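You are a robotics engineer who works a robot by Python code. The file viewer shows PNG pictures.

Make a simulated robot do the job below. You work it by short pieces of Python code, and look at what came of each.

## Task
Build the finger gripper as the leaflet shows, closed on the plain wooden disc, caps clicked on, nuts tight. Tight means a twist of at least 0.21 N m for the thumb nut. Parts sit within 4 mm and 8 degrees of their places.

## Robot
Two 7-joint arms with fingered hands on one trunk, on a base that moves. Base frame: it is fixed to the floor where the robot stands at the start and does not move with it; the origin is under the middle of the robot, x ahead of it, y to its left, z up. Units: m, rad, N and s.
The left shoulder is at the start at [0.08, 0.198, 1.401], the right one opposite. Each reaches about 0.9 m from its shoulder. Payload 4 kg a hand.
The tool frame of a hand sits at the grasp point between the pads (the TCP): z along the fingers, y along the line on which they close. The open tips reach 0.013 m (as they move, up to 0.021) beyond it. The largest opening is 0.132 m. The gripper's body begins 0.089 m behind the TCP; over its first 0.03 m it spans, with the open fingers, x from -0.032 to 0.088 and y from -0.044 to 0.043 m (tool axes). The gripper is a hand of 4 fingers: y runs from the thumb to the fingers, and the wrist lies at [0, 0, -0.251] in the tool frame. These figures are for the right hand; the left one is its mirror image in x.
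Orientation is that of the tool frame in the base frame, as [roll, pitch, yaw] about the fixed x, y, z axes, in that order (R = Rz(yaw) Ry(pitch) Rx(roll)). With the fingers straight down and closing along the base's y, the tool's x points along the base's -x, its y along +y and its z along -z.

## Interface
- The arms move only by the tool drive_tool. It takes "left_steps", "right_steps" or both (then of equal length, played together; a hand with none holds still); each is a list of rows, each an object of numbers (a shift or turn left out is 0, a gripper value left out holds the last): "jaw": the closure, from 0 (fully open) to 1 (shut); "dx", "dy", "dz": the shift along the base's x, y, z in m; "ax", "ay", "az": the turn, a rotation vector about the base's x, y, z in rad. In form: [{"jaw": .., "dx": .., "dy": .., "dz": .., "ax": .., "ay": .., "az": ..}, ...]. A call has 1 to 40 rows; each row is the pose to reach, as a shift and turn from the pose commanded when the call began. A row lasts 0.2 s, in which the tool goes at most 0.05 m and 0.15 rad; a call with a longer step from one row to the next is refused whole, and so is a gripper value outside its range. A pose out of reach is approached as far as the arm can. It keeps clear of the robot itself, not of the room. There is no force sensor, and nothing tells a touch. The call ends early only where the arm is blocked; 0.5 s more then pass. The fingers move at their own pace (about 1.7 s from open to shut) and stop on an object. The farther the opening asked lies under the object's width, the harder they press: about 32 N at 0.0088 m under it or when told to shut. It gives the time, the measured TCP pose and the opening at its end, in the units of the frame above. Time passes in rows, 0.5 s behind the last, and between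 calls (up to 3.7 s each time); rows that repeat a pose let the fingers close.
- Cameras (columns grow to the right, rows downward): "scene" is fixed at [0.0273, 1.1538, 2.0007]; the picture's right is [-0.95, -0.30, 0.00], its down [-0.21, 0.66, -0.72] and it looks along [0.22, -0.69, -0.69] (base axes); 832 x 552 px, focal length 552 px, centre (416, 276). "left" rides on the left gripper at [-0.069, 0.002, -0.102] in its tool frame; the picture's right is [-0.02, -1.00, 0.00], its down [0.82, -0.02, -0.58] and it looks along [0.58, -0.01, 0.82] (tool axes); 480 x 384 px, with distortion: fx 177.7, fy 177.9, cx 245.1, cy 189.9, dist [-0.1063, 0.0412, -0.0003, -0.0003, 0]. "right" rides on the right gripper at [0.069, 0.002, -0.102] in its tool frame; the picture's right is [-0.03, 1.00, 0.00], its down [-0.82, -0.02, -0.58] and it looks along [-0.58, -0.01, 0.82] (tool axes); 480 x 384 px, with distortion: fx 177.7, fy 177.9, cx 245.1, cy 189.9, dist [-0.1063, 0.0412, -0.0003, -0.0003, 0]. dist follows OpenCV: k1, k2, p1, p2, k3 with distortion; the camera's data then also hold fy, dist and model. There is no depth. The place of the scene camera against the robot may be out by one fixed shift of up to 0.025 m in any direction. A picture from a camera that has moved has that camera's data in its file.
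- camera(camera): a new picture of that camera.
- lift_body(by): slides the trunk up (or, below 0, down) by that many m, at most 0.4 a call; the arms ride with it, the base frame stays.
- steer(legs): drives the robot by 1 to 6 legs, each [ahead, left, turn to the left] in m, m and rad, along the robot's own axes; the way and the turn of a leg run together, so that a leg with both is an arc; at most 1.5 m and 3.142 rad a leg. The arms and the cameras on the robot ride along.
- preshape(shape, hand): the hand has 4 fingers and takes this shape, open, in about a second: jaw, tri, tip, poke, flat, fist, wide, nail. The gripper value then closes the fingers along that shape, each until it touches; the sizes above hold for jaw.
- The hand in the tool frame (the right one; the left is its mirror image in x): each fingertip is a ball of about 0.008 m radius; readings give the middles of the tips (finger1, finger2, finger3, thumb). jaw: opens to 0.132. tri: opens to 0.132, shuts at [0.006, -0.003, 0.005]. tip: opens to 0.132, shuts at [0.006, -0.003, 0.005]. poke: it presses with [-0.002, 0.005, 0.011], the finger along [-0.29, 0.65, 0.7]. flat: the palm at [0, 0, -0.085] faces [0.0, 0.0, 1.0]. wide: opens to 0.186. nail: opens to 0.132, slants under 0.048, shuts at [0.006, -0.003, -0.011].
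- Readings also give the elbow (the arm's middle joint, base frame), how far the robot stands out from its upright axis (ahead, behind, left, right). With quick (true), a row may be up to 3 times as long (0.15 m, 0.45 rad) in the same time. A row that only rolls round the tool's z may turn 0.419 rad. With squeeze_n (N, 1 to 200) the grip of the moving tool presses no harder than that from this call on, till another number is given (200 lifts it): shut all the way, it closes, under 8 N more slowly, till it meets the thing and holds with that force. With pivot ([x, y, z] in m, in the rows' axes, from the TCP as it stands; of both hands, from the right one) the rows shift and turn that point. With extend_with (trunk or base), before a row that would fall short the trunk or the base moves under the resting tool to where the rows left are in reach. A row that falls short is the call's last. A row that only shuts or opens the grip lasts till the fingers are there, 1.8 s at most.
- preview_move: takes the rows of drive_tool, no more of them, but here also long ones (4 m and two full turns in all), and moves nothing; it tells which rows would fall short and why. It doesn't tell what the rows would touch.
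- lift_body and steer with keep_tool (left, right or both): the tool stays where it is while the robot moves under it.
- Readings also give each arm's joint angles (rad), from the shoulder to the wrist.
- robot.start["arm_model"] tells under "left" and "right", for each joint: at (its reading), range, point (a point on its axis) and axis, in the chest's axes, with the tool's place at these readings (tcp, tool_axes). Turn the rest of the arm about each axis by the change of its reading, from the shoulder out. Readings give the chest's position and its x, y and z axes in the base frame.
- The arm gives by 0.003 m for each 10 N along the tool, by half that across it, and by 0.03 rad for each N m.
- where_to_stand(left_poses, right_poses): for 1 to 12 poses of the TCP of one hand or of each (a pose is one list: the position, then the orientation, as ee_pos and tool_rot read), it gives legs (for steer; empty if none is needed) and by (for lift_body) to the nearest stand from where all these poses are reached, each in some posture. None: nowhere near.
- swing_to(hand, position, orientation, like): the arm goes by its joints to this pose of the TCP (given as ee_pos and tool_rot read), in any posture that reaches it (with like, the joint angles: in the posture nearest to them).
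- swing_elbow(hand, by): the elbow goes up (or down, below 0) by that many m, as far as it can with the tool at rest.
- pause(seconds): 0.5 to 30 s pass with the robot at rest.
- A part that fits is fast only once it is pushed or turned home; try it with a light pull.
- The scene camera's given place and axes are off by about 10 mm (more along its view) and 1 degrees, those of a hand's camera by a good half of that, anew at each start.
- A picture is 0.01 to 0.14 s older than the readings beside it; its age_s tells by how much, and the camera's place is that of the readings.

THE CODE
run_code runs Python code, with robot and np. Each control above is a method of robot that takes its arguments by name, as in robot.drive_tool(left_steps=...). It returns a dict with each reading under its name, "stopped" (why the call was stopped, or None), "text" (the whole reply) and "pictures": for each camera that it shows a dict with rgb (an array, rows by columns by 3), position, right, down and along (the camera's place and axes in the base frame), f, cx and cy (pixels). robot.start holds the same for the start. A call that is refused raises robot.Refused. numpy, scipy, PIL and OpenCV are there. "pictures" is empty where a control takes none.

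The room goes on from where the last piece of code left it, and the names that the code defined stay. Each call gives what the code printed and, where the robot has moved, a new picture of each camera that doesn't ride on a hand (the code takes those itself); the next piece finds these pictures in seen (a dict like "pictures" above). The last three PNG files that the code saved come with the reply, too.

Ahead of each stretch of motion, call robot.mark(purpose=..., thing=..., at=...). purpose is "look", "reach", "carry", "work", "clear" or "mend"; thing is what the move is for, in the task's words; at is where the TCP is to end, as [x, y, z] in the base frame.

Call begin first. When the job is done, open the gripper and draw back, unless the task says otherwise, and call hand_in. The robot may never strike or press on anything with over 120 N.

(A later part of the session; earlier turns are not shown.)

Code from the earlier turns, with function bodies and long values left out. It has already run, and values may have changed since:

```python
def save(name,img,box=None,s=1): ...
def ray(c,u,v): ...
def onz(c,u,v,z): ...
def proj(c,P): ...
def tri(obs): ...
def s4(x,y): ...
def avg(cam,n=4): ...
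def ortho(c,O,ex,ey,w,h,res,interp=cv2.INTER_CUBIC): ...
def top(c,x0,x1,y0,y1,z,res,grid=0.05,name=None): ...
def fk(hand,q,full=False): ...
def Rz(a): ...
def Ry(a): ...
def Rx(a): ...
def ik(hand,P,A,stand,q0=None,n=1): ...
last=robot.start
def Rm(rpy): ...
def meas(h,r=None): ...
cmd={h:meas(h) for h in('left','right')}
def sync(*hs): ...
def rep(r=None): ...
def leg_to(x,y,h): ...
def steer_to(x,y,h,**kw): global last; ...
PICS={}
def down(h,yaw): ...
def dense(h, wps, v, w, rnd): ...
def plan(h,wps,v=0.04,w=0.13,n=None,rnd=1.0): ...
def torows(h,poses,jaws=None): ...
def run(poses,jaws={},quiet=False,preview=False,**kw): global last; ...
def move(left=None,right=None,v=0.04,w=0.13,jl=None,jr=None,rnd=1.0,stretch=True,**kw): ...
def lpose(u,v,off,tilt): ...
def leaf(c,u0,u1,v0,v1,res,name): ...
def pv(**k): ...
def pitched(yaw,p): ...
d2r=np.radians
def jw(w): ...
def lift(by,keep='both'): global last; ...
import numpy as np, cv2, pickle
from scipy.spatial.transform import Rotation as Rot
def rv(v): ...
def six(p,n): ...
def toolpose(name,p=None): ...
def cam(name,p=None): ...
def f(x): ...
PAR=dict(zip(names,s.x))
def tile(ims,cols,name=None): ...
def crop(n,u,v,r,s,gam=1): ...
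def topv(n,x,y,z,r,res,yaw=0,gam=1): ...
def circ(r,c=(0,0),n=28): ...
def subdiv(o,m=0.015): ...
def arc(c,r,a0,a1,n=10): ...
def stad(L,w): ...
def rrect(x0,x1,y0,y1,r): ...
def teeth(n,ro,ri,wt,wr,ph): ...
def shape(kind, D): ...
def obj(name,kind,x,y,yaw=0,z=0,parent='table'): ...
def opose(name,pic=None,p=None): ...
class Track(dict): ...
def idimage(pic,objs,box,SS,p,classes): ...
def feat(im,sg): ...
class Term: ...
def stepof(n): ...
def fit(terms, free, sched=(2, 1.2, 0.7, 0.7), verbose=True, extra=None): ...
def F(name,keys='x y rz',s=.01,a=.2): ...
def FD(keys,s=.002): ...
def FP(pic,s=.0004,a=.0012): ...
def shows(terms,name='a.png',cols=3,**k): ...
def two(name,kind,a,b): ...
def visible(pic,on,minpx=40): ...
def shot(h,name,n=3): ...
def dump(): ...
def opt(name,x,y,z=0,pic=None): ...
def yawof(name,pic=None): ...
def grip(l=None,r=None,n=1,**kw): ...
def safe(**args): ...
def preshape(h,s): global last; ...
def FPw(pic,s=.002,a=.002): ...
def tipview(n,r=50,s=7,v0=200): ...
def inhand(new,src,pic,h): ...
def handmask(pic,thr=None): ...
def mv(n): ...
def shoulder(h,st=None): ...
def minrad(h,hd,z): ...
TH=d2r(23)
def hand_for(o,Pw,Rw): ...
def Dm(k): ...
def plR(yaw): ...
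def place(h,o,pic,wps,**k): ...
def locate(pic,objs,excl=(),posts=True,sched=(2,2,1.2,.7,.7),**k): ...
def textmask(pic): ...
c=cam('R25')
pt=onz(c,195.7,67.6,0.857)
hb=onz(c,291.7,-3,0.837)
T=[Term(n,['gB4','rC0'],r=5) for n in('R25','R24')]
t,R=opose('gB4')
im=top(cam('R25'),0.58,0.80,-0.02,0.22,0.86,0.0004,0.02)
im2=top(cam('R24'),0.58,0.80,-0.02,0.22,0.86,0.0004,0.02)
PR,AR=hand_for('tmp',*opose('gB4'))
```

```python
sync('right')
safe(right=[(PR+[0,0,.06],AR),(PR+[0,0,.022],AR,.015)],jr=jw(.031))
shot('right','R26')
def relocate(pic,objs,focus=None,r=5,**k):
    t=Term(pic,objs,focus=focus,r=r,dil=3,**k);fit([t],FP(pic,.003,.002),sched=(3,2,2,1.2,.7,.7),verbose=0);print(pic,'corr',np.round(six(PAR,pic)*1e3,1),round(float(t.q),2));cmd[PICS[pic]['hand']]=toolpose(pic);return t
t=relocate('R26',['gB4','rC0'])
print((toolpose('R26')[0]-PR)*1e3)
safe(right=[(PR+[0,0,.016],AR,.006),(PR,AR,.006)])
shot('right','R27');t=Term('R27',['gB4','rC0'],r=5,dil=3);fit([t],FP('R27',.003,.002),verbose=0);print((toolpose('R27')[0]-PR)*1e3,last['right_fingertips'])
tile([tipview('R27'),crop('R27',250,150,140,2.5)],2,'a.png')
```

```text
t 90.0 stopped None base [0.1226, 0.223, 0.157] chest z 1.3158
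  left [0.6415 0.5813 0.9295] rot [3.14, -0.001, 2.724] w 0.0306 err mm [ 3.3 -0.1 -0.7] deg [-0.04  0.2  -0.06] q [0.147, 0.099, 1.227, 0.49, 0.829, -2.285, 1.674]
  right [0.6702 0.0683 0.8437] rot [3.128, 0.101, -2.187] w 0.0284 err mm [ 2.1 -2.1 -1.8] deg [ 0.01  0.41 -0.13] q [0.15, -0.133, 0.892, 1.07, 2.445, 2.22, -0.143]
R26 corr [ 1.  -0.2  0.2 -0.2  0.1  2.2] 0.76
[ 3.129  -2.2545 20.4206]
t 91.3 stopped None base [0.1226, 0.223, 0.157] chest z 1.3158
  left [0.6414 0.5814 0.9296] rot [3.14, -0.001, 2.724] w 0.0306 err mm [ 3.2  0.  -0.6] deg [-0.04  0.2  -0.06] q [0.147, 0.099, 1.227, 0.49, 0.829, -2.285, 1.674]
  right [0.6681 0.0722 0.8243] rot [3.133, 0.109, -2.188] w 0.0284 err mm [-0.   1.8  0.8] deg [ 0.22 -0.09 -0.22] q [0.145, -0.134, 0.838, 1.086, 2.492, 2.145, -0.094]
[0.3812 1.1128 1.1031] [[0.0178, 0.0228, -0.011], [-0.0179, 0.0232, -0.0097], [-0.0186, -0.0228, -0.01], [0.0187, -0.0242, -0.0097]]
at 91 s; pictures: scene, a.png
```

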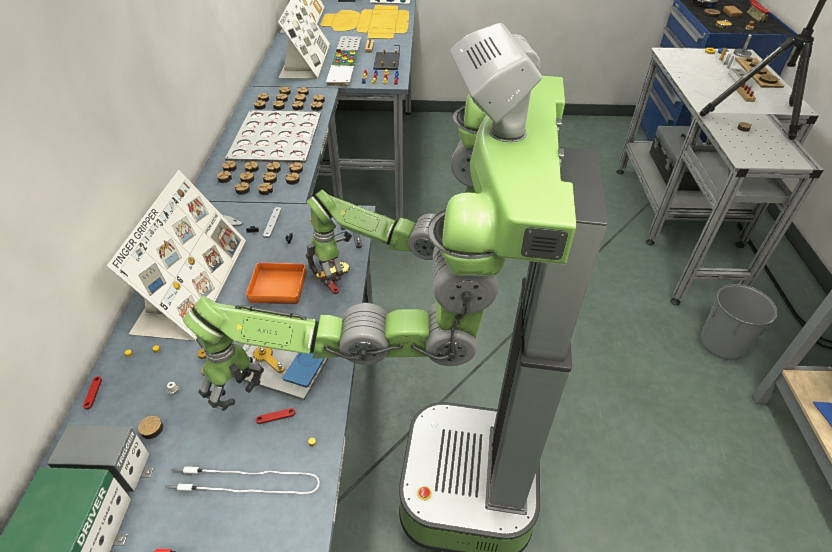

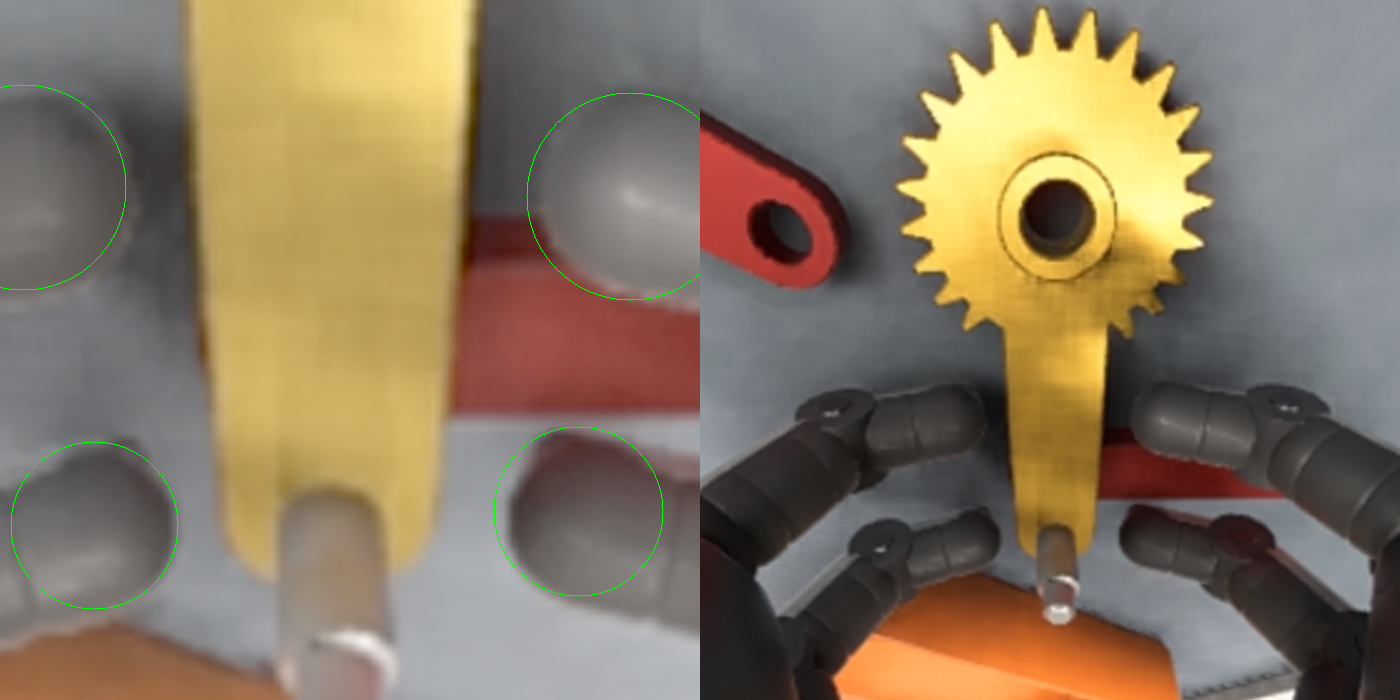

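```python
cmd['right']=toolpose('R27')
move(right=[(PR-0.001*opose('gB4')[1][:,0],AR)],quiet=True)
grip(r=1,n=2,squeeze_n=20,quiet=True);print(last['right_width'],last['right_fingertips'])
shot('right','R28')
inhand('gBh','gB4','R28','right');fit([Term('R28','gBh',r=6,dil=3)],F('gBh','x y z rx ry rz'),sched=(3,2,2,1.2,1.2,.7,.7))
robot.mark(purpose='carry',thing='gear arm',at=[0.64,0.33,0.835])
move(right=[(cmd['right'][0]+[0,0,.018],None,.007)]);print(last['right_fingertips'])
shot('right','R29')
t=Term('R29','gBh',r=8,dil=3);fit([t],F('gBh','x y z rx ry rz'),sched=(3,3,2,2,1.2,1.2,.7,.7))
tile([tipview('R28'),tipview('R29')],2,'a.png')
```

```text
0.0166 [[0.0183, 0.0143, -0.012], [-0.0186, 0.016, -0.0113], [-0.018, -0.0156, -0.0123], [0.0182, -0.0168, -0.013]]
gBh.x=-57.59(0.05|0.01) gBh.y=-2.74(0.04|0.02) gBh.z=6.71(0.13|-0.03) gBh.rx=0.29(0.20|0.24) gBh.ry=-0.74(0.17|-0.05) gBh.rz=2.79(0.06|0.01)
q [('R28', 0.76)]
t 94.6 stopped None base [0.1226, 0.223, 0.157] chest z 1.3158
  left [0.6415 0.5814 0.9295] rot [3.14, -0.001, 2.724] w 0.0306 err mm [ 3.3  0.  -0.7] deg [-0.04  0.2  -0.06] q [0.147, 0.099, 1.227, 0.49, 0.829, -2.285, 1.674]
  right [0.6682 0.0715 0.8404] rot [3.14, 0.106, -2.185] w 0.0158 err mm [ 0.7  1.9 -1. ] deg [-0.15 -0.32 -0.09] q [0.145, -0.157, 0.885, 1.101, 2.452, 2.203, -0.127]
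[[0.0183, 0.0143, -0.012], [-0.0186, 0.016, -0.0113], [-0.018, -0.0156, -0.0123], [0.019, -0.016, -0.0117]]
gBh.x=-57.75(0.04|-0.00) gBh.y=-1.92(0.05|-0.00) gBh.z=5.04(0.14|0.02) gBh.rx=0.72(0.22|-0.02) gBh.ry=-2.46(0.17|0.00) gBh.rz=1.97(0.07|0.00)
q [('R29', 0.73)]
at 95 s; pictures: scene, a.png
```

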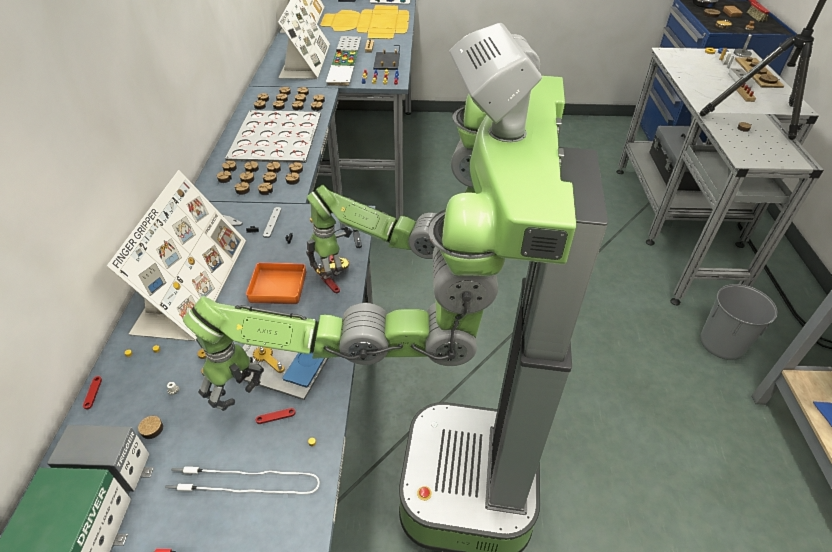

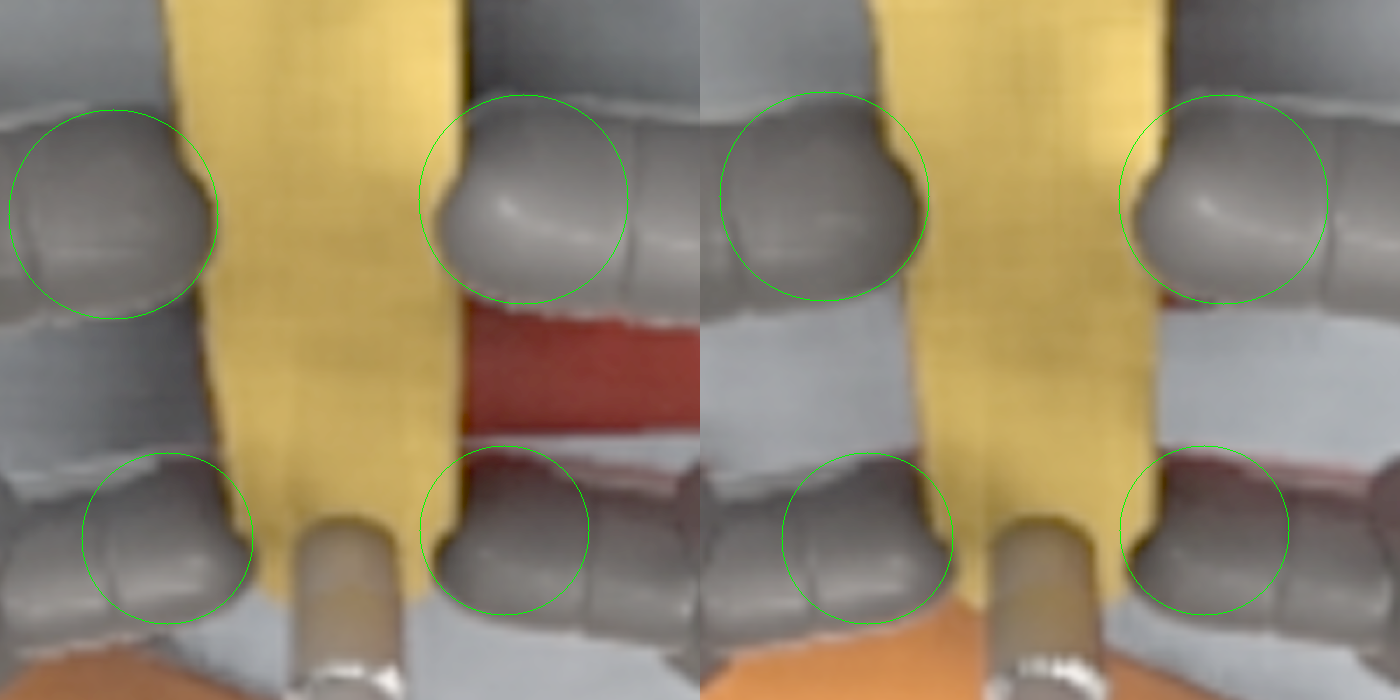

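```python
TH=d2r(22.65);RB=plR(np.pi+TH)
PR,AR=hand_for('gBh',opt('pl',0,-Dm('a'),0.044),RB);print(PR)
sync('right');c0=cmd['right'][0]
safe(right=[(c0+[-.003,.005,.04],down('right',d2r(62)),.02),([0.645,0.22,0.89],down('right',d2r(150))),(PR+[0,-.01,.014],AR),(PR,AR,.01)],v=.03,w=.14,rnd=2)
shot('right','R30')
t=Term('R30','gBh',r=5,dil=3);fit([t],F('gBh','x y z rx ry rz'),sched=(2,2,1.2,1.2,.7,.7))
def inpl(o,pic,x=0,y=0,z=0):
    t,R=opose('pl');p=R.T@(opt(o,x,y,z,pic)-t);e=Rot.from_matrix(R.T@opose(o,pic)[1]).as_euler('xyz',degrees=True);return np.round(p*1e3,2),np.round(e,2)
T=locate('R30',['gBh','gL'],sched=(3,2,2,1.2,.7,.7))
print(inpl('gBh','R30'))
tile([T[1].show(S=4)],1,'a.png')
```

```text
[0.6397 0.3329 0.8674]
t 100.4 stopped None base [0.1226, 0.223, 0.157] chest z 1.3192
  left [0.6423 0.5828 0.9287] rot [3.14, -0.001, 2.724] w 0.0306 err mm [ 4.1  1.4 -1.5] deg [-0.04  0.2  -0.06] q [0.148, 0.098, 1.22, 0.494, 0.824, -2.276, 1.669]
  right [0.6394 0.3322 0.8683] rot [-3.13, -0.038, 0.333] w 0.0156 err mm [-0.3 -0.7  0.9] deg [-0.22  0.19 -0.17] q [-0.463, 0.07, 1.059, 0.585, 2.45, 2.054, -1.974]
gBh.x=-58.08(0.05|-0.00) gBh.y=-1.66(0.05|-0.03) gBh.z=4.49(0.16|0.02) gBh.rx=-0.40(0.25|-0.15) gBh.ry=-2.57(0.18|0.02) gBh.rz=1.84(0.07|-0.02)
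q [('R30', 0.4)]
R30 corr [ 0.3  0.5 -1.3  5.9 -1.1 -0.1] [0.48, 0.35]
(array([  0.58, -25.07,  42.96]), array([  -1.29,   -0.19, -157.66]))
at 100 s; pictures: scene, a.png
```

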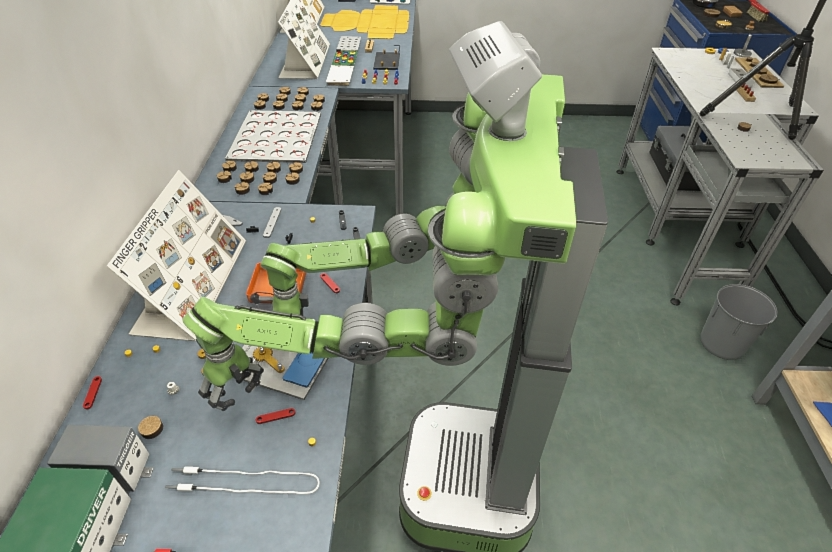

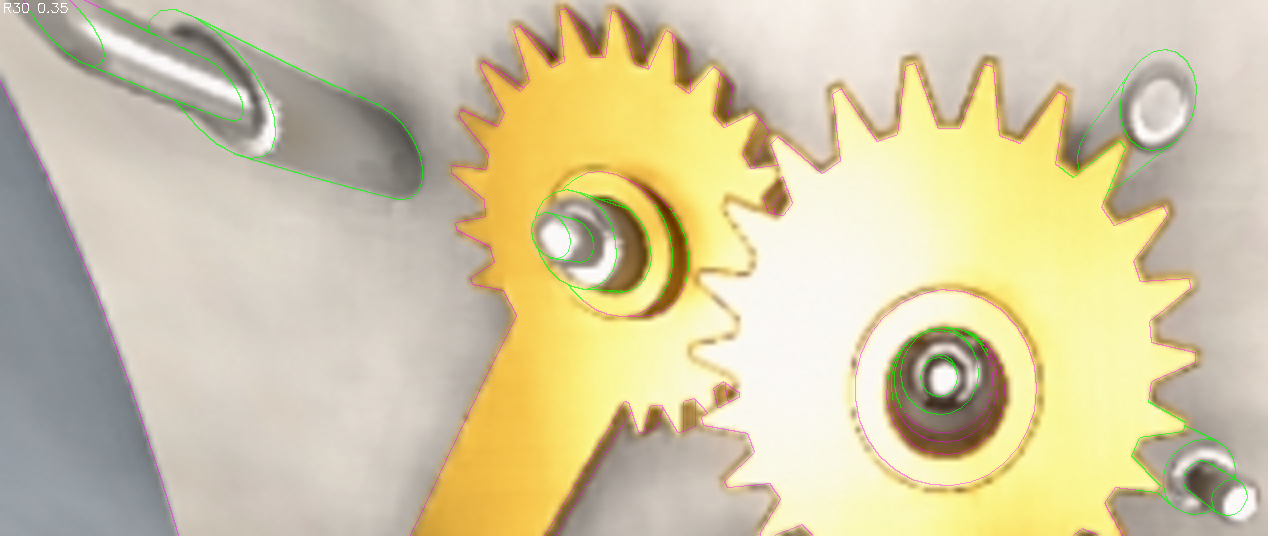

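```python
robot.mark(purpose='work',thing='gear arm',at=[0.64,0.333,0.829])
place('right','gBh','R30',[(opt('pl',0,-Dm('a'),z),RB,v) for z,v in((.036,.006),(.027,.006),(.020,.004),(.011,.006))])
shot('right','R31')
t=Term('R31','gBh',r=5,dil=3);fit([t],F('gBh','x y z rx ry rz'),sched=(2,2,1.2,1.2,.7,.7))
T=locate('R31',['gBh','gL'],sched=(3,2,2,1.2,.7,.7))
print(inpl('gBh','R31'))
tile([crop('R31',220,130,130,4)],1,'a.png')
```

```text
t 102.2 stopped None base [0.1244, 0.2212, 0.165] chest z 1.3192
  left [0.6424 0.5828 0.9286] rot [3.14, -0.001, 2.724] w 0.0306 err mm [ 4.2  1.4 -1.6] deg [-0.04  0.2  -0.06] q [0.148, 0.096, 1.22, 0.496, 0.824, -2.278, 1.669]
  right [0.6375 0.3311 0.8374] rot [3.137, -0.05, 0.342] w 0.0155 err mm [-1.9 -1.7  2.6] deg [ 0.14 -0.25  0.17] q [-0.473, 0.082, 0.977, 0.592, 2.482, 1.958, -1.92]
gBh.x=-58.59(0.04|-0.01) gBh.y=-1.07(0.05|-0.00) gBh.z=7.83(0.14|0.04) gBh.rx=0.88(0.20|-0.05) gBh.ry=-0.15(0.18|0.08) gBh.rz=1.22(0.07|-0.00)
q [('R31', 0.56)]
R31 corr [ 1.2  1.4 -2.  -0.   0.6 -2.4] [0.43, 0.29]
(array([ -0.17, -25.32,  15.22]), array([   1.2 ,    2.68, -157.92]))
at 102 s; pictures: scene, a.png
```

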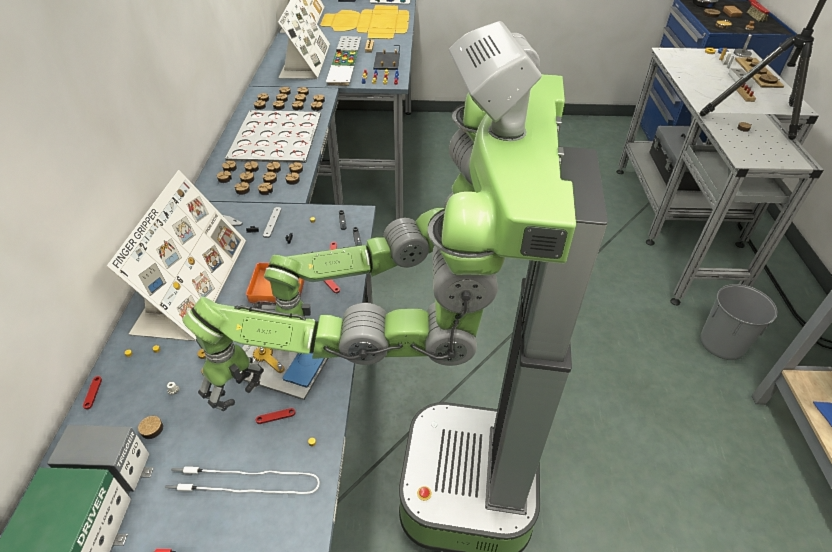

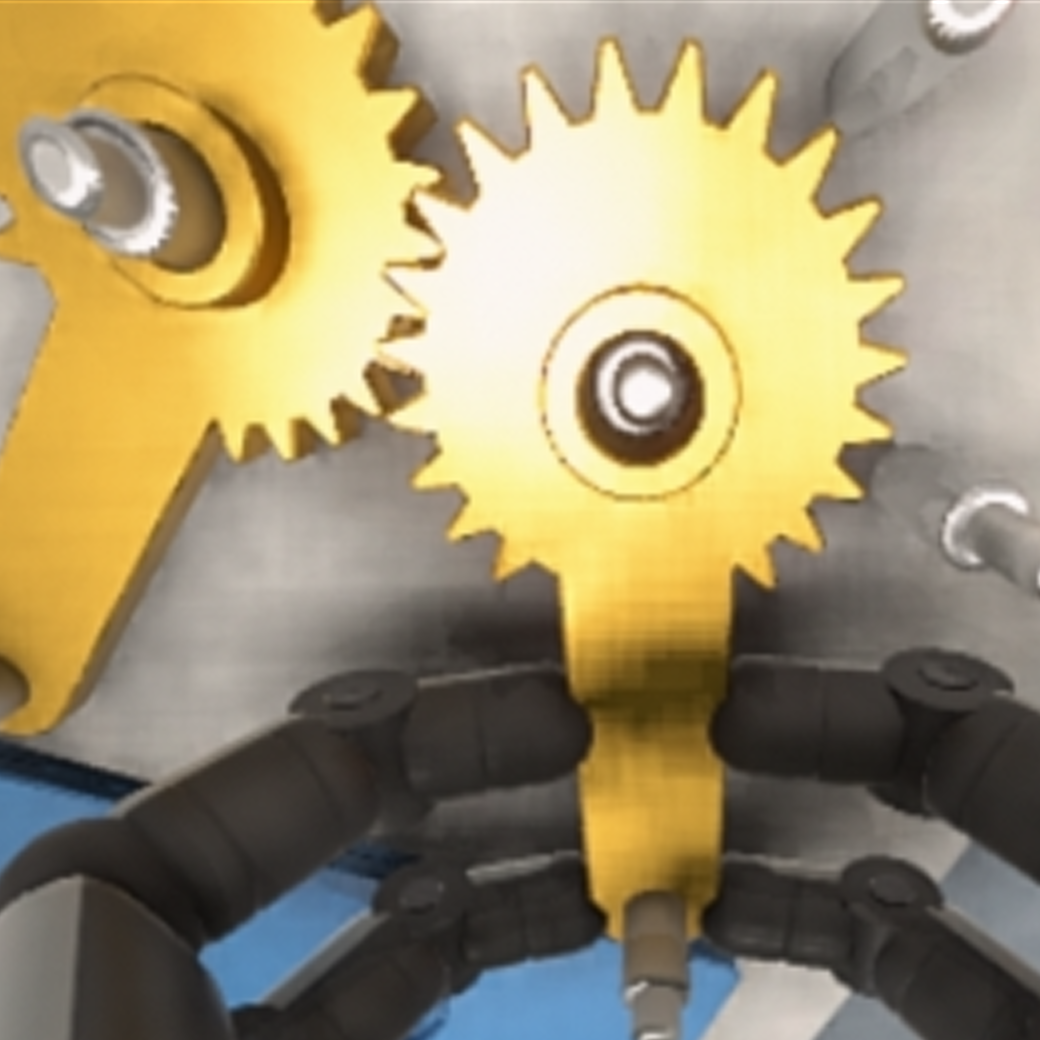

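```python
place('right','gBh','R31',[(opt('pl',0,-Dm('a')-.0002,z),RB,v) for z,v in((.0135,.001),(.0055,.004))])
shot('right','R32')
t=Term('R32','gBh',r=5,dil=3);fit([t],F('gBh','x y z rx ry rz'),sched=(2,2,1.2,1.2,.7,.7))
T=locate('R32',['gBh','gL'],sched=(3,2,2,1.2,.7,.7))
print(inpl('gBh','R32'),last['right_fingertips'])
tile([crop('R32',220,130,130,3)],1,'a.png')
```

```text
t 103.5 stopped None base [0.1243, 0.2212, 0.165] chest z 1.3193
  left [0.6419 0.5826 0.9289] rot [3.14, -0.001, 2.724] w 0.0306 err mm [ 3.7  1.2 -1.3] deg [-0.04  0.2  -0.06] q [0.148, 0.098, 1.22, 0.496, 0.824, -2.276, 1.669]
  right [0.6383 0.3317 0.8317] rot [-3.129, 0.004, 0.352] w 0.0152 err mm [-0.3 -0.8  3.3] deg [-0.28  0.28  0.15] q [-0.457, 0.147, 0.932, 0.539, 2.505, 1.972, -1.95]
gBh.x=-58.62(0.05|0.01) gBh.y=-0.81(0.04|-0.01) gBh.z=6.50(0.14|0.03) gBh.rx=0.85(0.20|-0.05) gBh.ry=-0.44(0.16|-0.05) gBh.rz=1.19(0.06|-0.01)
q [('R32', 0.51)]
R32 corr [ 0.1  0.9 -1.9 -0.2 -1.9 -2.8] [0.42, 0.25]
(array([ -0.07, -24.86,   5.26]), array([   0.18,   -0.55, -157.39])) [[0.0179, 0.0148, -0.0117], [-0.0179, 0.014, -0.0123], [-0.0177, -0.0146, -0.0109], [0.0182, -0.0165, -0.013]]
at 103 s; pictures: scene, a.png
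```

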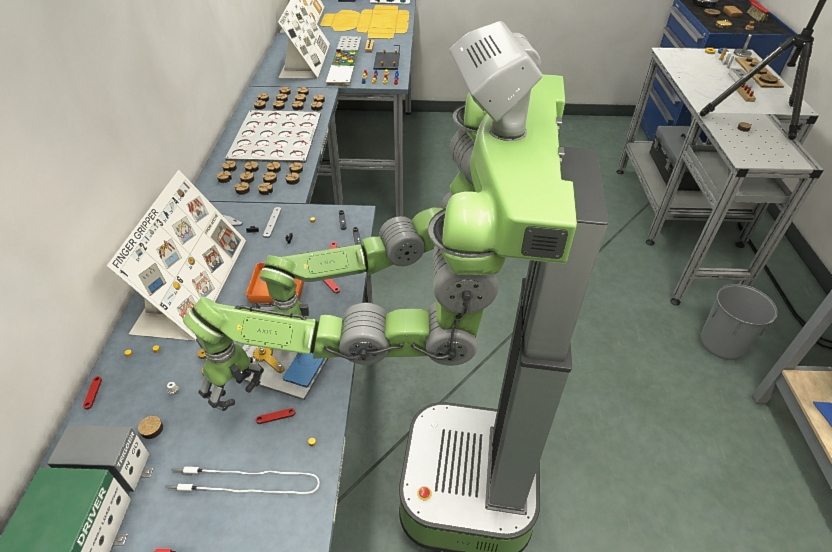

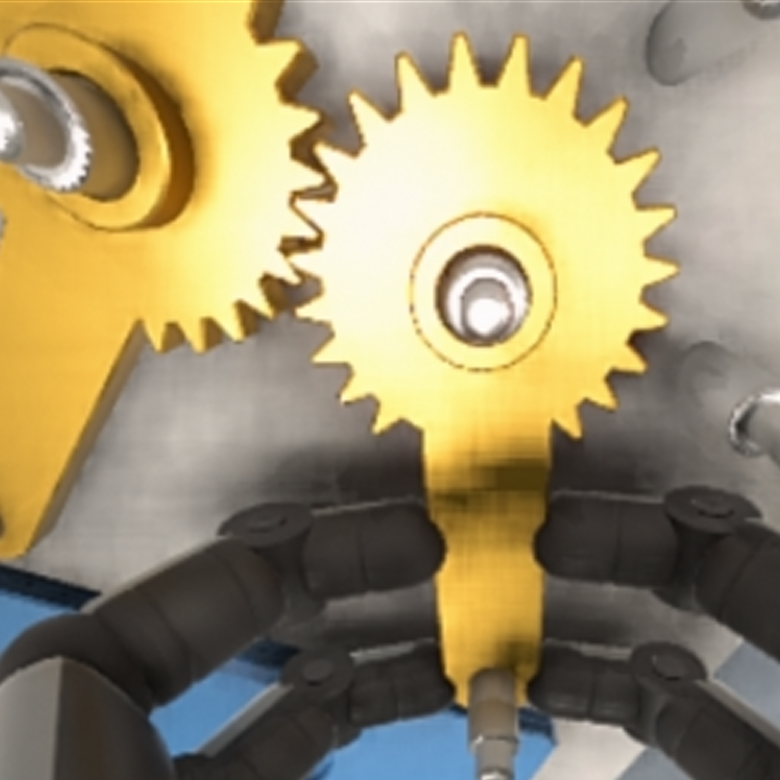

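```python
robot.mark(purpose='clear',thing='gear arm',at=[0.638,0.332,0.88])
grip(r=jw(.031),quiet=True)
safe(right=[(cmd['right'][0]+[0,0,.05],None,.02)])
shot('right','R33')
obj('gR','gear',0,-Dm('a'),np.pi+TH,0,'pl');obj('gL','gear',0,Dm('a'),np.pi-TH,0,'pl')
T=locate('R33',['gL','gR']);TT=[]
for o in('gL','gR'):
    t=Term('R33',['pl','gL','gR'],focus=o,r=3,dil=3);fit([t],F(o,'x y z rx ry rz'));TT.append(t)
tile([crop('R33',220,130,130,3.5)],1,'a.png');dump()
```

```text
t 106.3 stopped None base [0.1243, 0.2212, 0.165] chest z 1.3192
  left [0.6422 0.5828 0.9288] rot [3.14, -0.001, 2.724] w 0.0306 err mm [ 4.   1.4 -1.4] deg [-0.04  0.2  -0.06] q [0.147, 0.098, 1.218, 0.494, 0.824, -2.276, 1.669]
  right [0.6378 0.3319 0.8778] rot [-3.131, 0.0, 0.349] w 0.0317 err mm [-0.8 -0.6 -0.6] deg [-0.31  0.02 -0.03] q [-0.459, 0.112, 1.07, 0.538, 2.421, 2.122, -2.032]
R33 corr [-0.2  0.8 -0.3  1.7 -0.7 -0.2] [0.56, 0.39]
gL.x=-0.01(0.07|-0.01) gL.y=24.44(0.11|-0.02) gL.z=0.72(0.34|0.11) gL.rx=-0.08(0.27|0.02) gL.ry=-0.35(0.28|-0.04) gL.rz=157.18(0.11|0.01)
q [('R33', 0.69)]
gR.x=-0.03(0.07|-0.01) gR.y=-24.50(0.07|-0.01) gR.z=-0.59(0.31|0.01) gR.rx=-0.30(0.30|0.03) gR.ry=0.51(0.27|-0.10) gR.rz=203.40(0.09|-0.00)
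q [('R33', 0.65)]
at 106 s; pictures: scene, a.png
```

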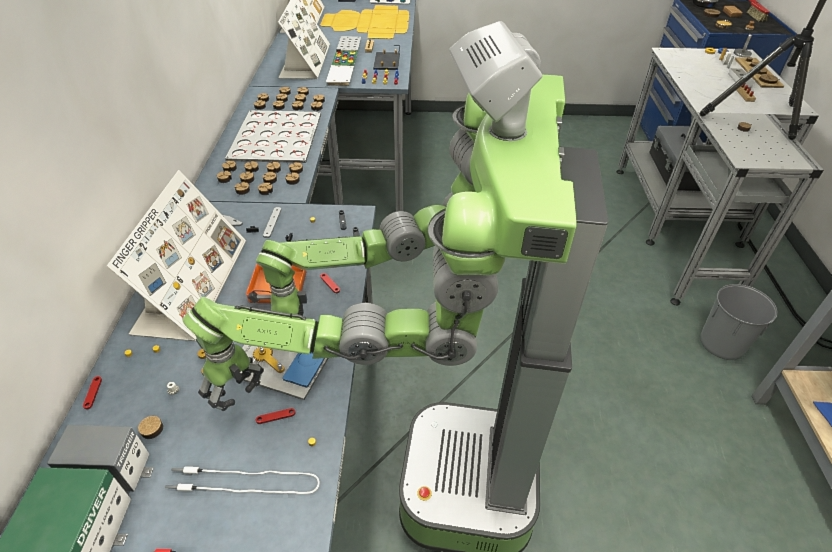

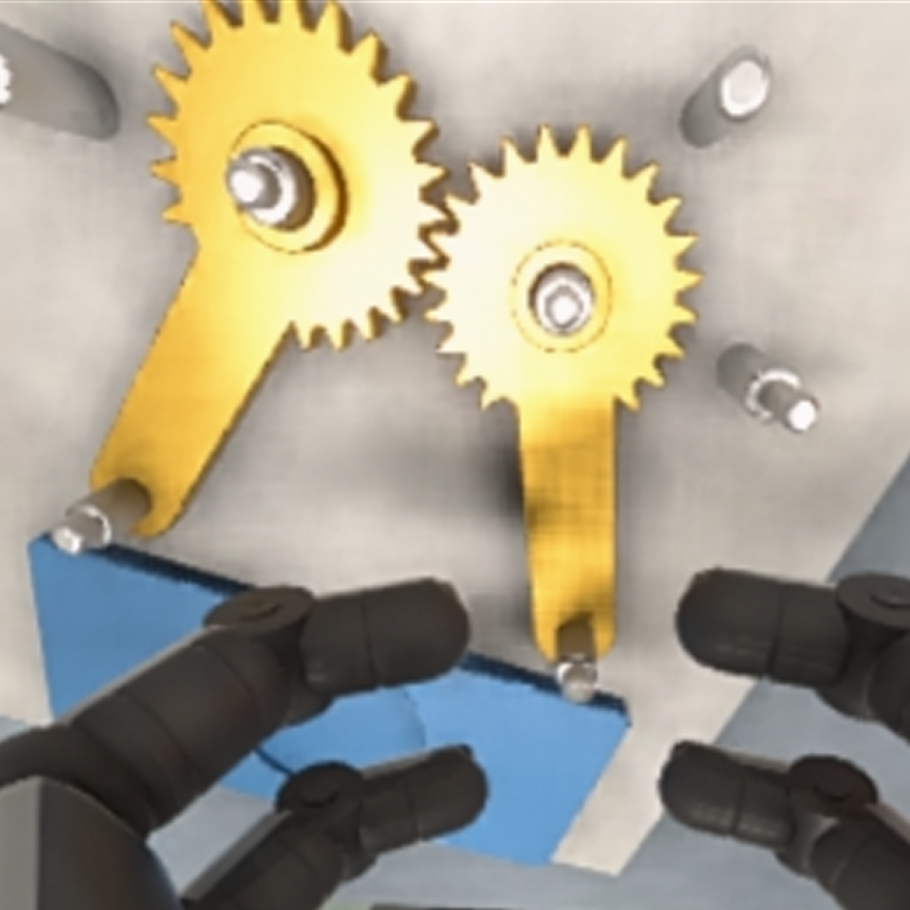

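```python
def ontool(pic,u,v,x):
    c=cam(pic);P,A=toolpose(pic);o=A.T@(c['position']-P);d=A.T@ray(c,u,v);return o+d*(x-o[0])/d[0]
print(ontool('R32',178.3,174.7,.0275),ontool('R32',327.3,169.3,.0275),ontool('R32',224,127.5+165/3*0+165,-.0085))
print('R14 knuckles',[ontool('R14',135+(u-720)/3,70+(v-720)/3,.0275) for u,v in((803,1030),(1350,1024))])
print('R23 mid',[ontool('R23',50+(u-760)/2,v/2,.029) for u,v in((1020,347),(1325,341),(1480,413))])
c=cam('R23');print(onz(c,50+(982-760)/2,211/2,.835),onz(c,50+(1079-760)/2,266/2,.850),onz(c,50+(1117-760)/2,395/2,.835))
S=cam('S0');
for a,b in(((1125,210),(1131,246)),((1182,277),(1191,315))):print(onz(S,*s4(*a),.835),onz(S,*s4(*b),.85))
c=cam('R5');print(onz(c,303/3,466/3,.835))
```

```text
[ 0.0275 -0.0351 -0.0218] [ 0.0275  0.0352 -0.0192] [-0.0085 -0.0134 -0.0585]
R14 knuckles [array([ 0.0275, -0.0434, -0.0202]), array([ 0.0275,  0.043 , -0.0213])]
R23 mid [array([ 0.029 , -0.0334, -0.0234]), array([ 0.029 ,  0.0358, -0.0231]), array([ 0.029 ,  0.0533, -0.0487])]
[ 0.6652 -0.1608  0.835 ] [ 0.7104 -0.1638  0.85  ] [ 0.7466 -0.2312  0.835 ]
[ 0.7423 -0.2263  0.835 ] [ 0.7089 -0.1648  0.85  ]
[ 0.6611 -0.1571  0.835 ] [ 0.6278 -0.0977  0.85  ]
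[ 0.7429 -0.2315  0.835 ]
at 106 s; pictures: none, as the robot has not moved
```

```python
PAR['#d.w']=PAR['#g.w'];PAR['#d.hub']=PAR['#g.hub']
obj('dk2','dark',0.7445,-0.231,d2r(117));obj('dk1','dark',0.663,-0.159,d2r(117.5))
def gpose(h,o,a,flip=False,z=0.8135):
    P=opt(o,a,0);P[2]=z;return P,down(h,yawof(o)+(np.pi if (h=='left')!=flip else 0))
PR,AR=gpose('right','dk2',.056)
robot.mark(purpose='reach',thing='dark link',at=[float(v) for v in PR])
sync('left')
safe(right=[([0.66,0.20,0.895],down('right',d2r(180))),(PR+[-.01,.04,.075],AR),(PR+[0,0,.04],AR,.02)],left=[([0.60,0.70,0.93],None)],rnd=2,stretch=False)
shot('right','R34')
t=Term('R34',['dk2','dk1'],focus='dk2',r=9,thr=60,excl=[(203,165,22),(303,165,22)]);fit([t],{**F('dk2'),**F('dk1')},sched=(4,3,2,2,1.2,.7,.7))
tile([t.show(size=700),crop('R34',250,150,140,2.5)],2,'a.png')
```

```text
t 110.7 stopped None base [0.1243, 0.2212, 0.165] chest z 1.3192
  left [0.5996 0.6989 0.9307] rot [3.14, -0.001, 2.724] w 0.0306 err mm [-0.4 -1.1  0.7] deg [ 0. -0.  0.] q [0.398, 0.166, 1.141, 0.51, 0.829, -2.283, 1.422]
  right [ 0.7179 -0.181   0.8529] rot [3.137, 0.004, -1.1] w 0.0317 err mm [-1.2  0.1 -0.6] deg [ 0.08  0.34 -0.02] q [0.593, 0.36, 0.77, 0.506, 2.473, 2.009, -1.569]
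dk2.x=742.52(0.08|0.02) dk2.y=-230.60(0.09|0.03) dk2.rz=118.21(0.10|0.03) dk1.x=663.00(10.00|0.00) dk1.y=-159.00(10.00|0.00) dk1.rz=117.50(11.46|0.00)
q [('R34', 0.56)]
at 111 s; pictures: scene, a.png
```

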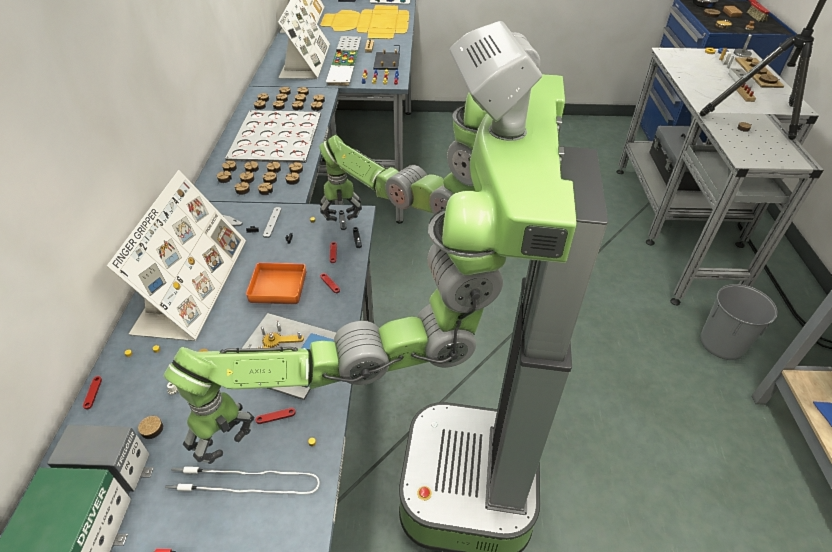

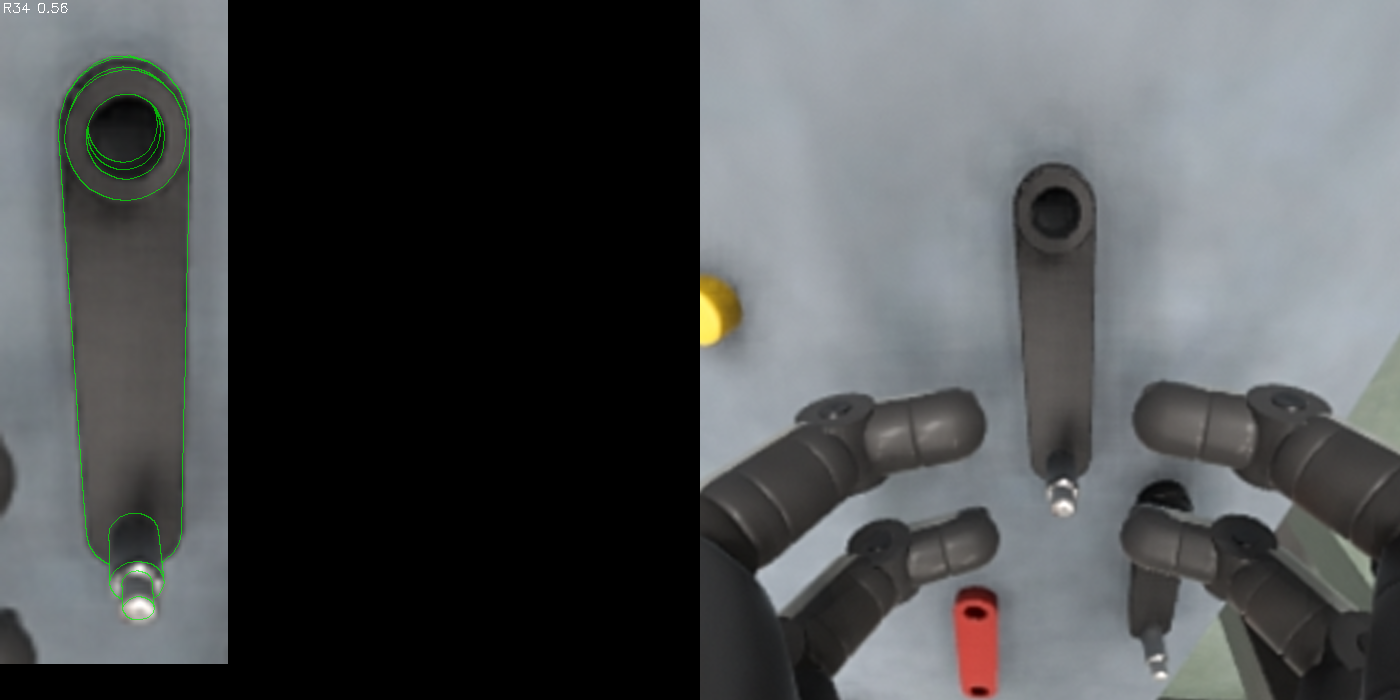

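```python
def shot(h,name,n=3):
    c=avg(h,n)
    if h!='scene':
        c['P'],c['A']=meas(h); c['tips']=np.array(last[h+'_fingertips']); c['cmd']=cmd[h]; c['hand']=h; c['q']=last[h+'_joint angles']; c['other']=meas('left' if h=='right' else 'right');c['w']=last[h+'_width'];c['shape']=last[h+'_shape']
    PICS[name]=c; return c
handmask_col=handmask
def handmask(pic,thr=None):
    c=cam(pic)
    if 'shape' not in c: return handmask_col(pic,thr)
    P,A=toolpose(pic);m=np.zeros((384,480),np.uint8);a=np.linspace(0,2*np.pi,14,endpoint=False)
    for t in c['tips']:
        s=np.sign(t[1]);sl=t[2]<-0.004
        k=t+([0,s*.0187,-.0097] if sl else [0,s*.007,-.020]);j=k+([0,s*.0185,-.027] if sl else [0,s*.011,-.031]);b=np.array([t[0],s*.035,-.092])
        if not sl and abs(t[1])>.05:k=t+[0,s*.001,-.021];j=k+[0,-s*.003,-.033]
        for p0,p1,r0,r1 in((t,k,.0083,.009),(k,k+1e-6,.0125,.0125),(k,j,.0105,.012),(j,b,.016,.018)):
            for f in np.linspace(0,1,7):
                W=P+A@(p0+(p1-p0)*f);r=r0+(r1-r0)*f;d=W-c['position'];L=np.linalg.norm(d);d/=L;e1=np.cross(d,c['down']);e1/=np.linalg.norm(e1);e2=np.cross(d,e1)
                Q=W+r*1.02*(np.cos(a)[:,None]*e1+np.sin(a)[:,None]*e2);q=Q-c['position']
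                if (q@c['along']).min()>0.35*np.linalg.norm(q,axis=1).max(): cv2.fillConvexPoly(m,np.int32(proj(c,Q)*16),1,8,4)
    m[315:]=1;m[255:,:160]=1;m[255:,330:]=1
    return m
def fithand(o,pic,extra=(),sched=(3,3,2,2,1.2,1.2,.7,.7),keys='x y z rx ry rz',r=7,**k):
    t=Term(pic,[o]+list(extra),focus=o,r=r,dil=3,**k);fit([t],F(o,keys),sched=sched[:len(sched)//2],verbose=0)
    t=Term(pic,[o]+list(extra),focus=o,r=4,dil=3,**k);fit([t],F(o,keys),sched=sched[len(sched)//2:],verbose=0)
    e=six(PAR,o);print(o,pic,np.round(e[:3]*1e3,2),np.round(np.degrees(e[3:]),2),'q %.2f'%t.q);return t
PR,AR=gpose('right','dk2',.0585)
cmd['right']=toolpose('R34')
safe(right=[(PR+[0,0,.028],AR,.012),(PR+[0,0,.008],AR,.011),(PR,AR,.004)],quiet=True)
shot('right','R35');t=Term('R35','dk2',r=5,dil=3);fit([t],FP('R35',.003,.002),verbose=0);print((toolpose('R35')[0]-PR)*1e3,last['right_fingertips'])
grip(r=1,n=2,squeeze_n=20,quiet=True);print(last['right_width'],last['right_fingertips'])
robot.mark(purpose='carry',thing='dark link',at=[0.643,0.466,0.835])
safe(right=[(cmd['right'][0]+[0,0,.012],None,.006),(cmd['right'][0]+[0,0,.022],None,.01)]);print(last['right_fingertips'])
shot('right','R36');inhand('dh','dk2','R35','right');print(six(PAR,'dh'))
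t=fithand('dh','R36')
tile([t.show(size=600),mv('R36')],2,'a.png')
```

```text
[0.1751 1.5311 2.4393] [[0.0179, 0.0229, -0.0114], [-0.0179, 0.0237, -0.0106], [-0.018, -0.0234, -0.011], [0.0183, -0.0236, -0.011]]
0.017 [[0.018, 0.0144, -0.0115], [-0.0182, 0.0136, -0.0108], [-0.0185, -0.0158, -0.0109], [0.0184, -0.0166, -0.0106]]
t 114.6 stopped None base [0.1243, 0.2212, 0.165] chest z 1.3189
  left [0.5995 0.699  0.9307] rot [3.14, -0.001, 2.724] w 0.0306 err mm [-0.5 -1.   0.7] deg [ 0. -0.  0.] q [0.398, 0.166, 1.141, 0.51, 0.829, -2.283, 1.422]
  right [ 0.7151 -0.1806  0.8366] rot [3.136, 0.003, -1.077] w 0.016 err mm [ 0.2 -1.6  1.1] deg [-0.    0.36  0.08] q [0.592, 0.356, 0.73, 0.517, 2.499, 1.962, -1.566]
[[0.0174, 0.0133, -0.0122], [-0.0182, 0.0136, -0.0108], [-0.0175, -0.0164, -0.0112], [0.0179, -0.0152, -0.0113]]
[-0.0598  0.0009  0.0044 -0.0068  0.0022 -0.0005]
dh R36 [-60.4   -0.92   6.16] [-0.54  1.1   0.35] q 0.73
at 115 s; pictures: scene, a.png
```

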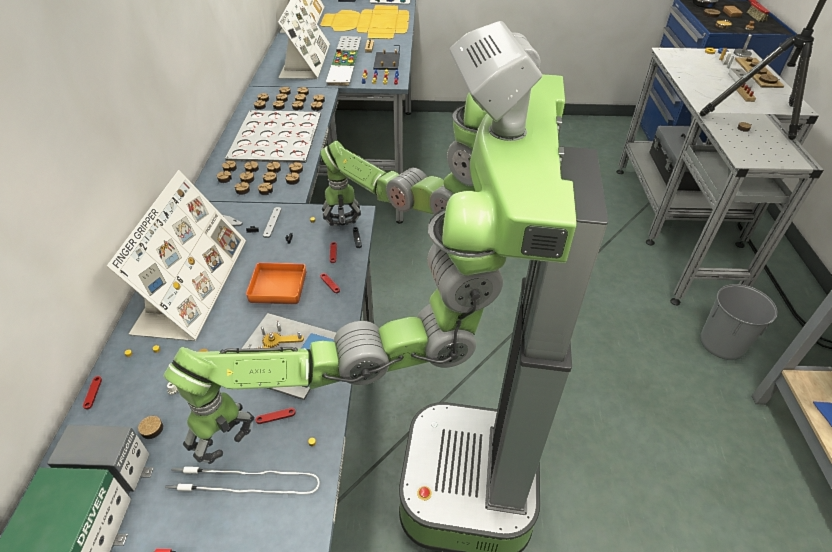

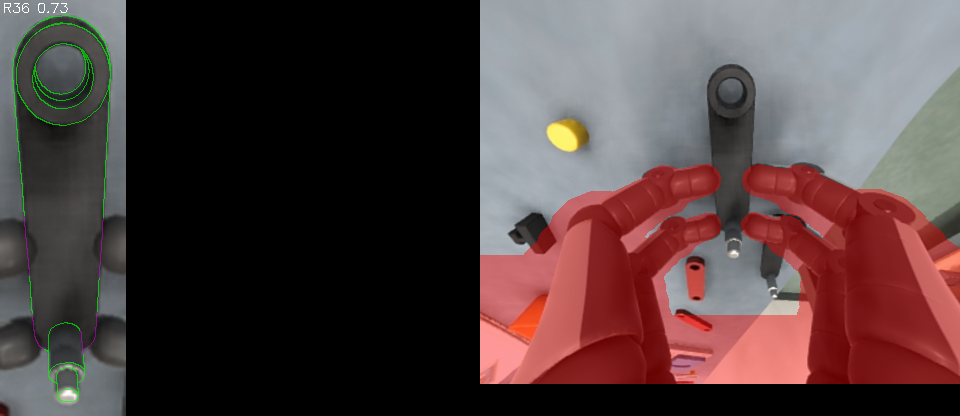

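```python
RL=plR(PAR['gL.rz'])
PR,AR=hand_for('dh',opt('pl',0,Dm('b'),0.045),RL);print(PR)
sync('right');c0=cmd['right'][0]
safe(right=[(c0+[-.005,.02,.045],None,.025),([0.655,0.25,0.895],down('right',d2r(145))),(PR+[0,-.015,.014],AR),(PR,AR,.012)],rnd=2)
shot('right','R37')
t=fithand('dh','R37',['pl','gL','gR'],sched=(2,1.2,1.2,.7,.7))
T=locate('R37',['dh','gL','gR'],sched=(3,2,2,1.2,.7,.7))
print(inpl('dh','R37'),Dm('b'))
tile([Term('R37',['pl','dh','gL','gR'],focus='dh',r=40).show(S=4)],1,'a.png')
```

```text
[0.6401 0.4666 0.8709]
t 120.1 stopped None base [0.1243, 0.2212, 0.165] chest z 1.3198
  left [0.5993 0.7006 0.9301] rot [3.141, -0.001, 2.724] w 0.0306 err mm [-0.7  0.6  0.1] deg [-0.05  0.02  0.  ] q [0.396, 0.164, 1.127, 0.529, 0.834, -2.293, 1.431]
  right [0.6409 0.4683 0.8693] rot [3.135, 0.017, -0.43] w 0.0002 err mm [ 0.8  1.7 -1.6] deg [ 0.1  -0.18 -0.05] q [-0.642, 0.777, 0.377, 0.4, 2.546, 1.894, -0.946]
dh R37 [-60.32   0.6    3.12] [ 4.2  -2.66  1.4 ] q 0.01
R37 corr [ 1.4  1.  -0.3  5.1 -2.3 -1.9] [0.62, 0.61]
(array([ 1.38, 65.35, 40.18]), array([  4.24,  -3.63, 158.06])) 0.06414680654815795
at 120 s; pictures: scene, a.png
```

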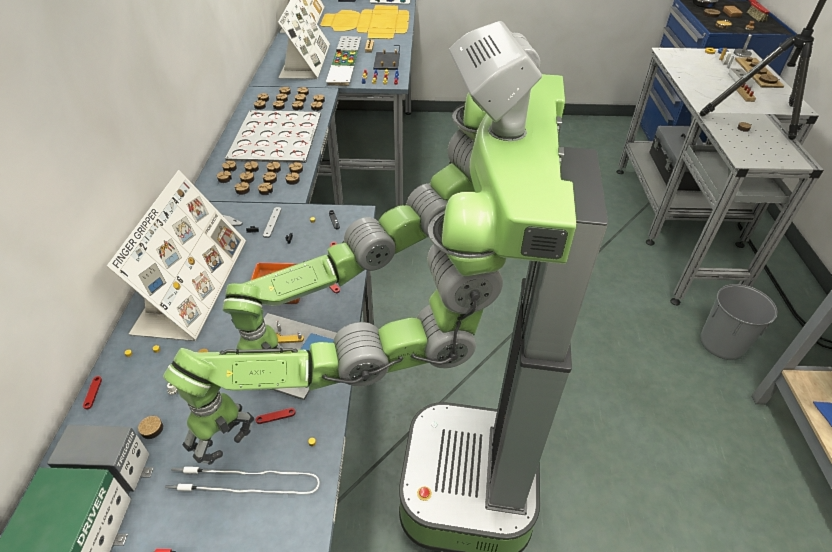

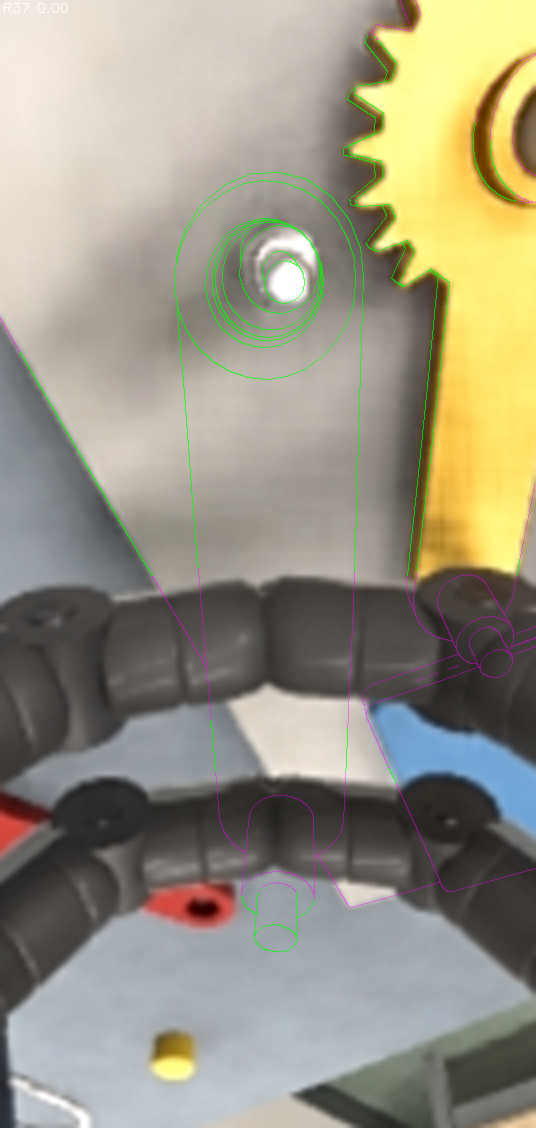

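```python
S=shot('scene','S3',8)
tile([crop('S0',335,232,35,10),crop('S3',335,232,35,10)],2,'a.png')
tile([tipview('R35',60,6),tipview('R36',60,6)],2,'b.png')
```

```text
at 120 s; pictures: a.png, b.png
```

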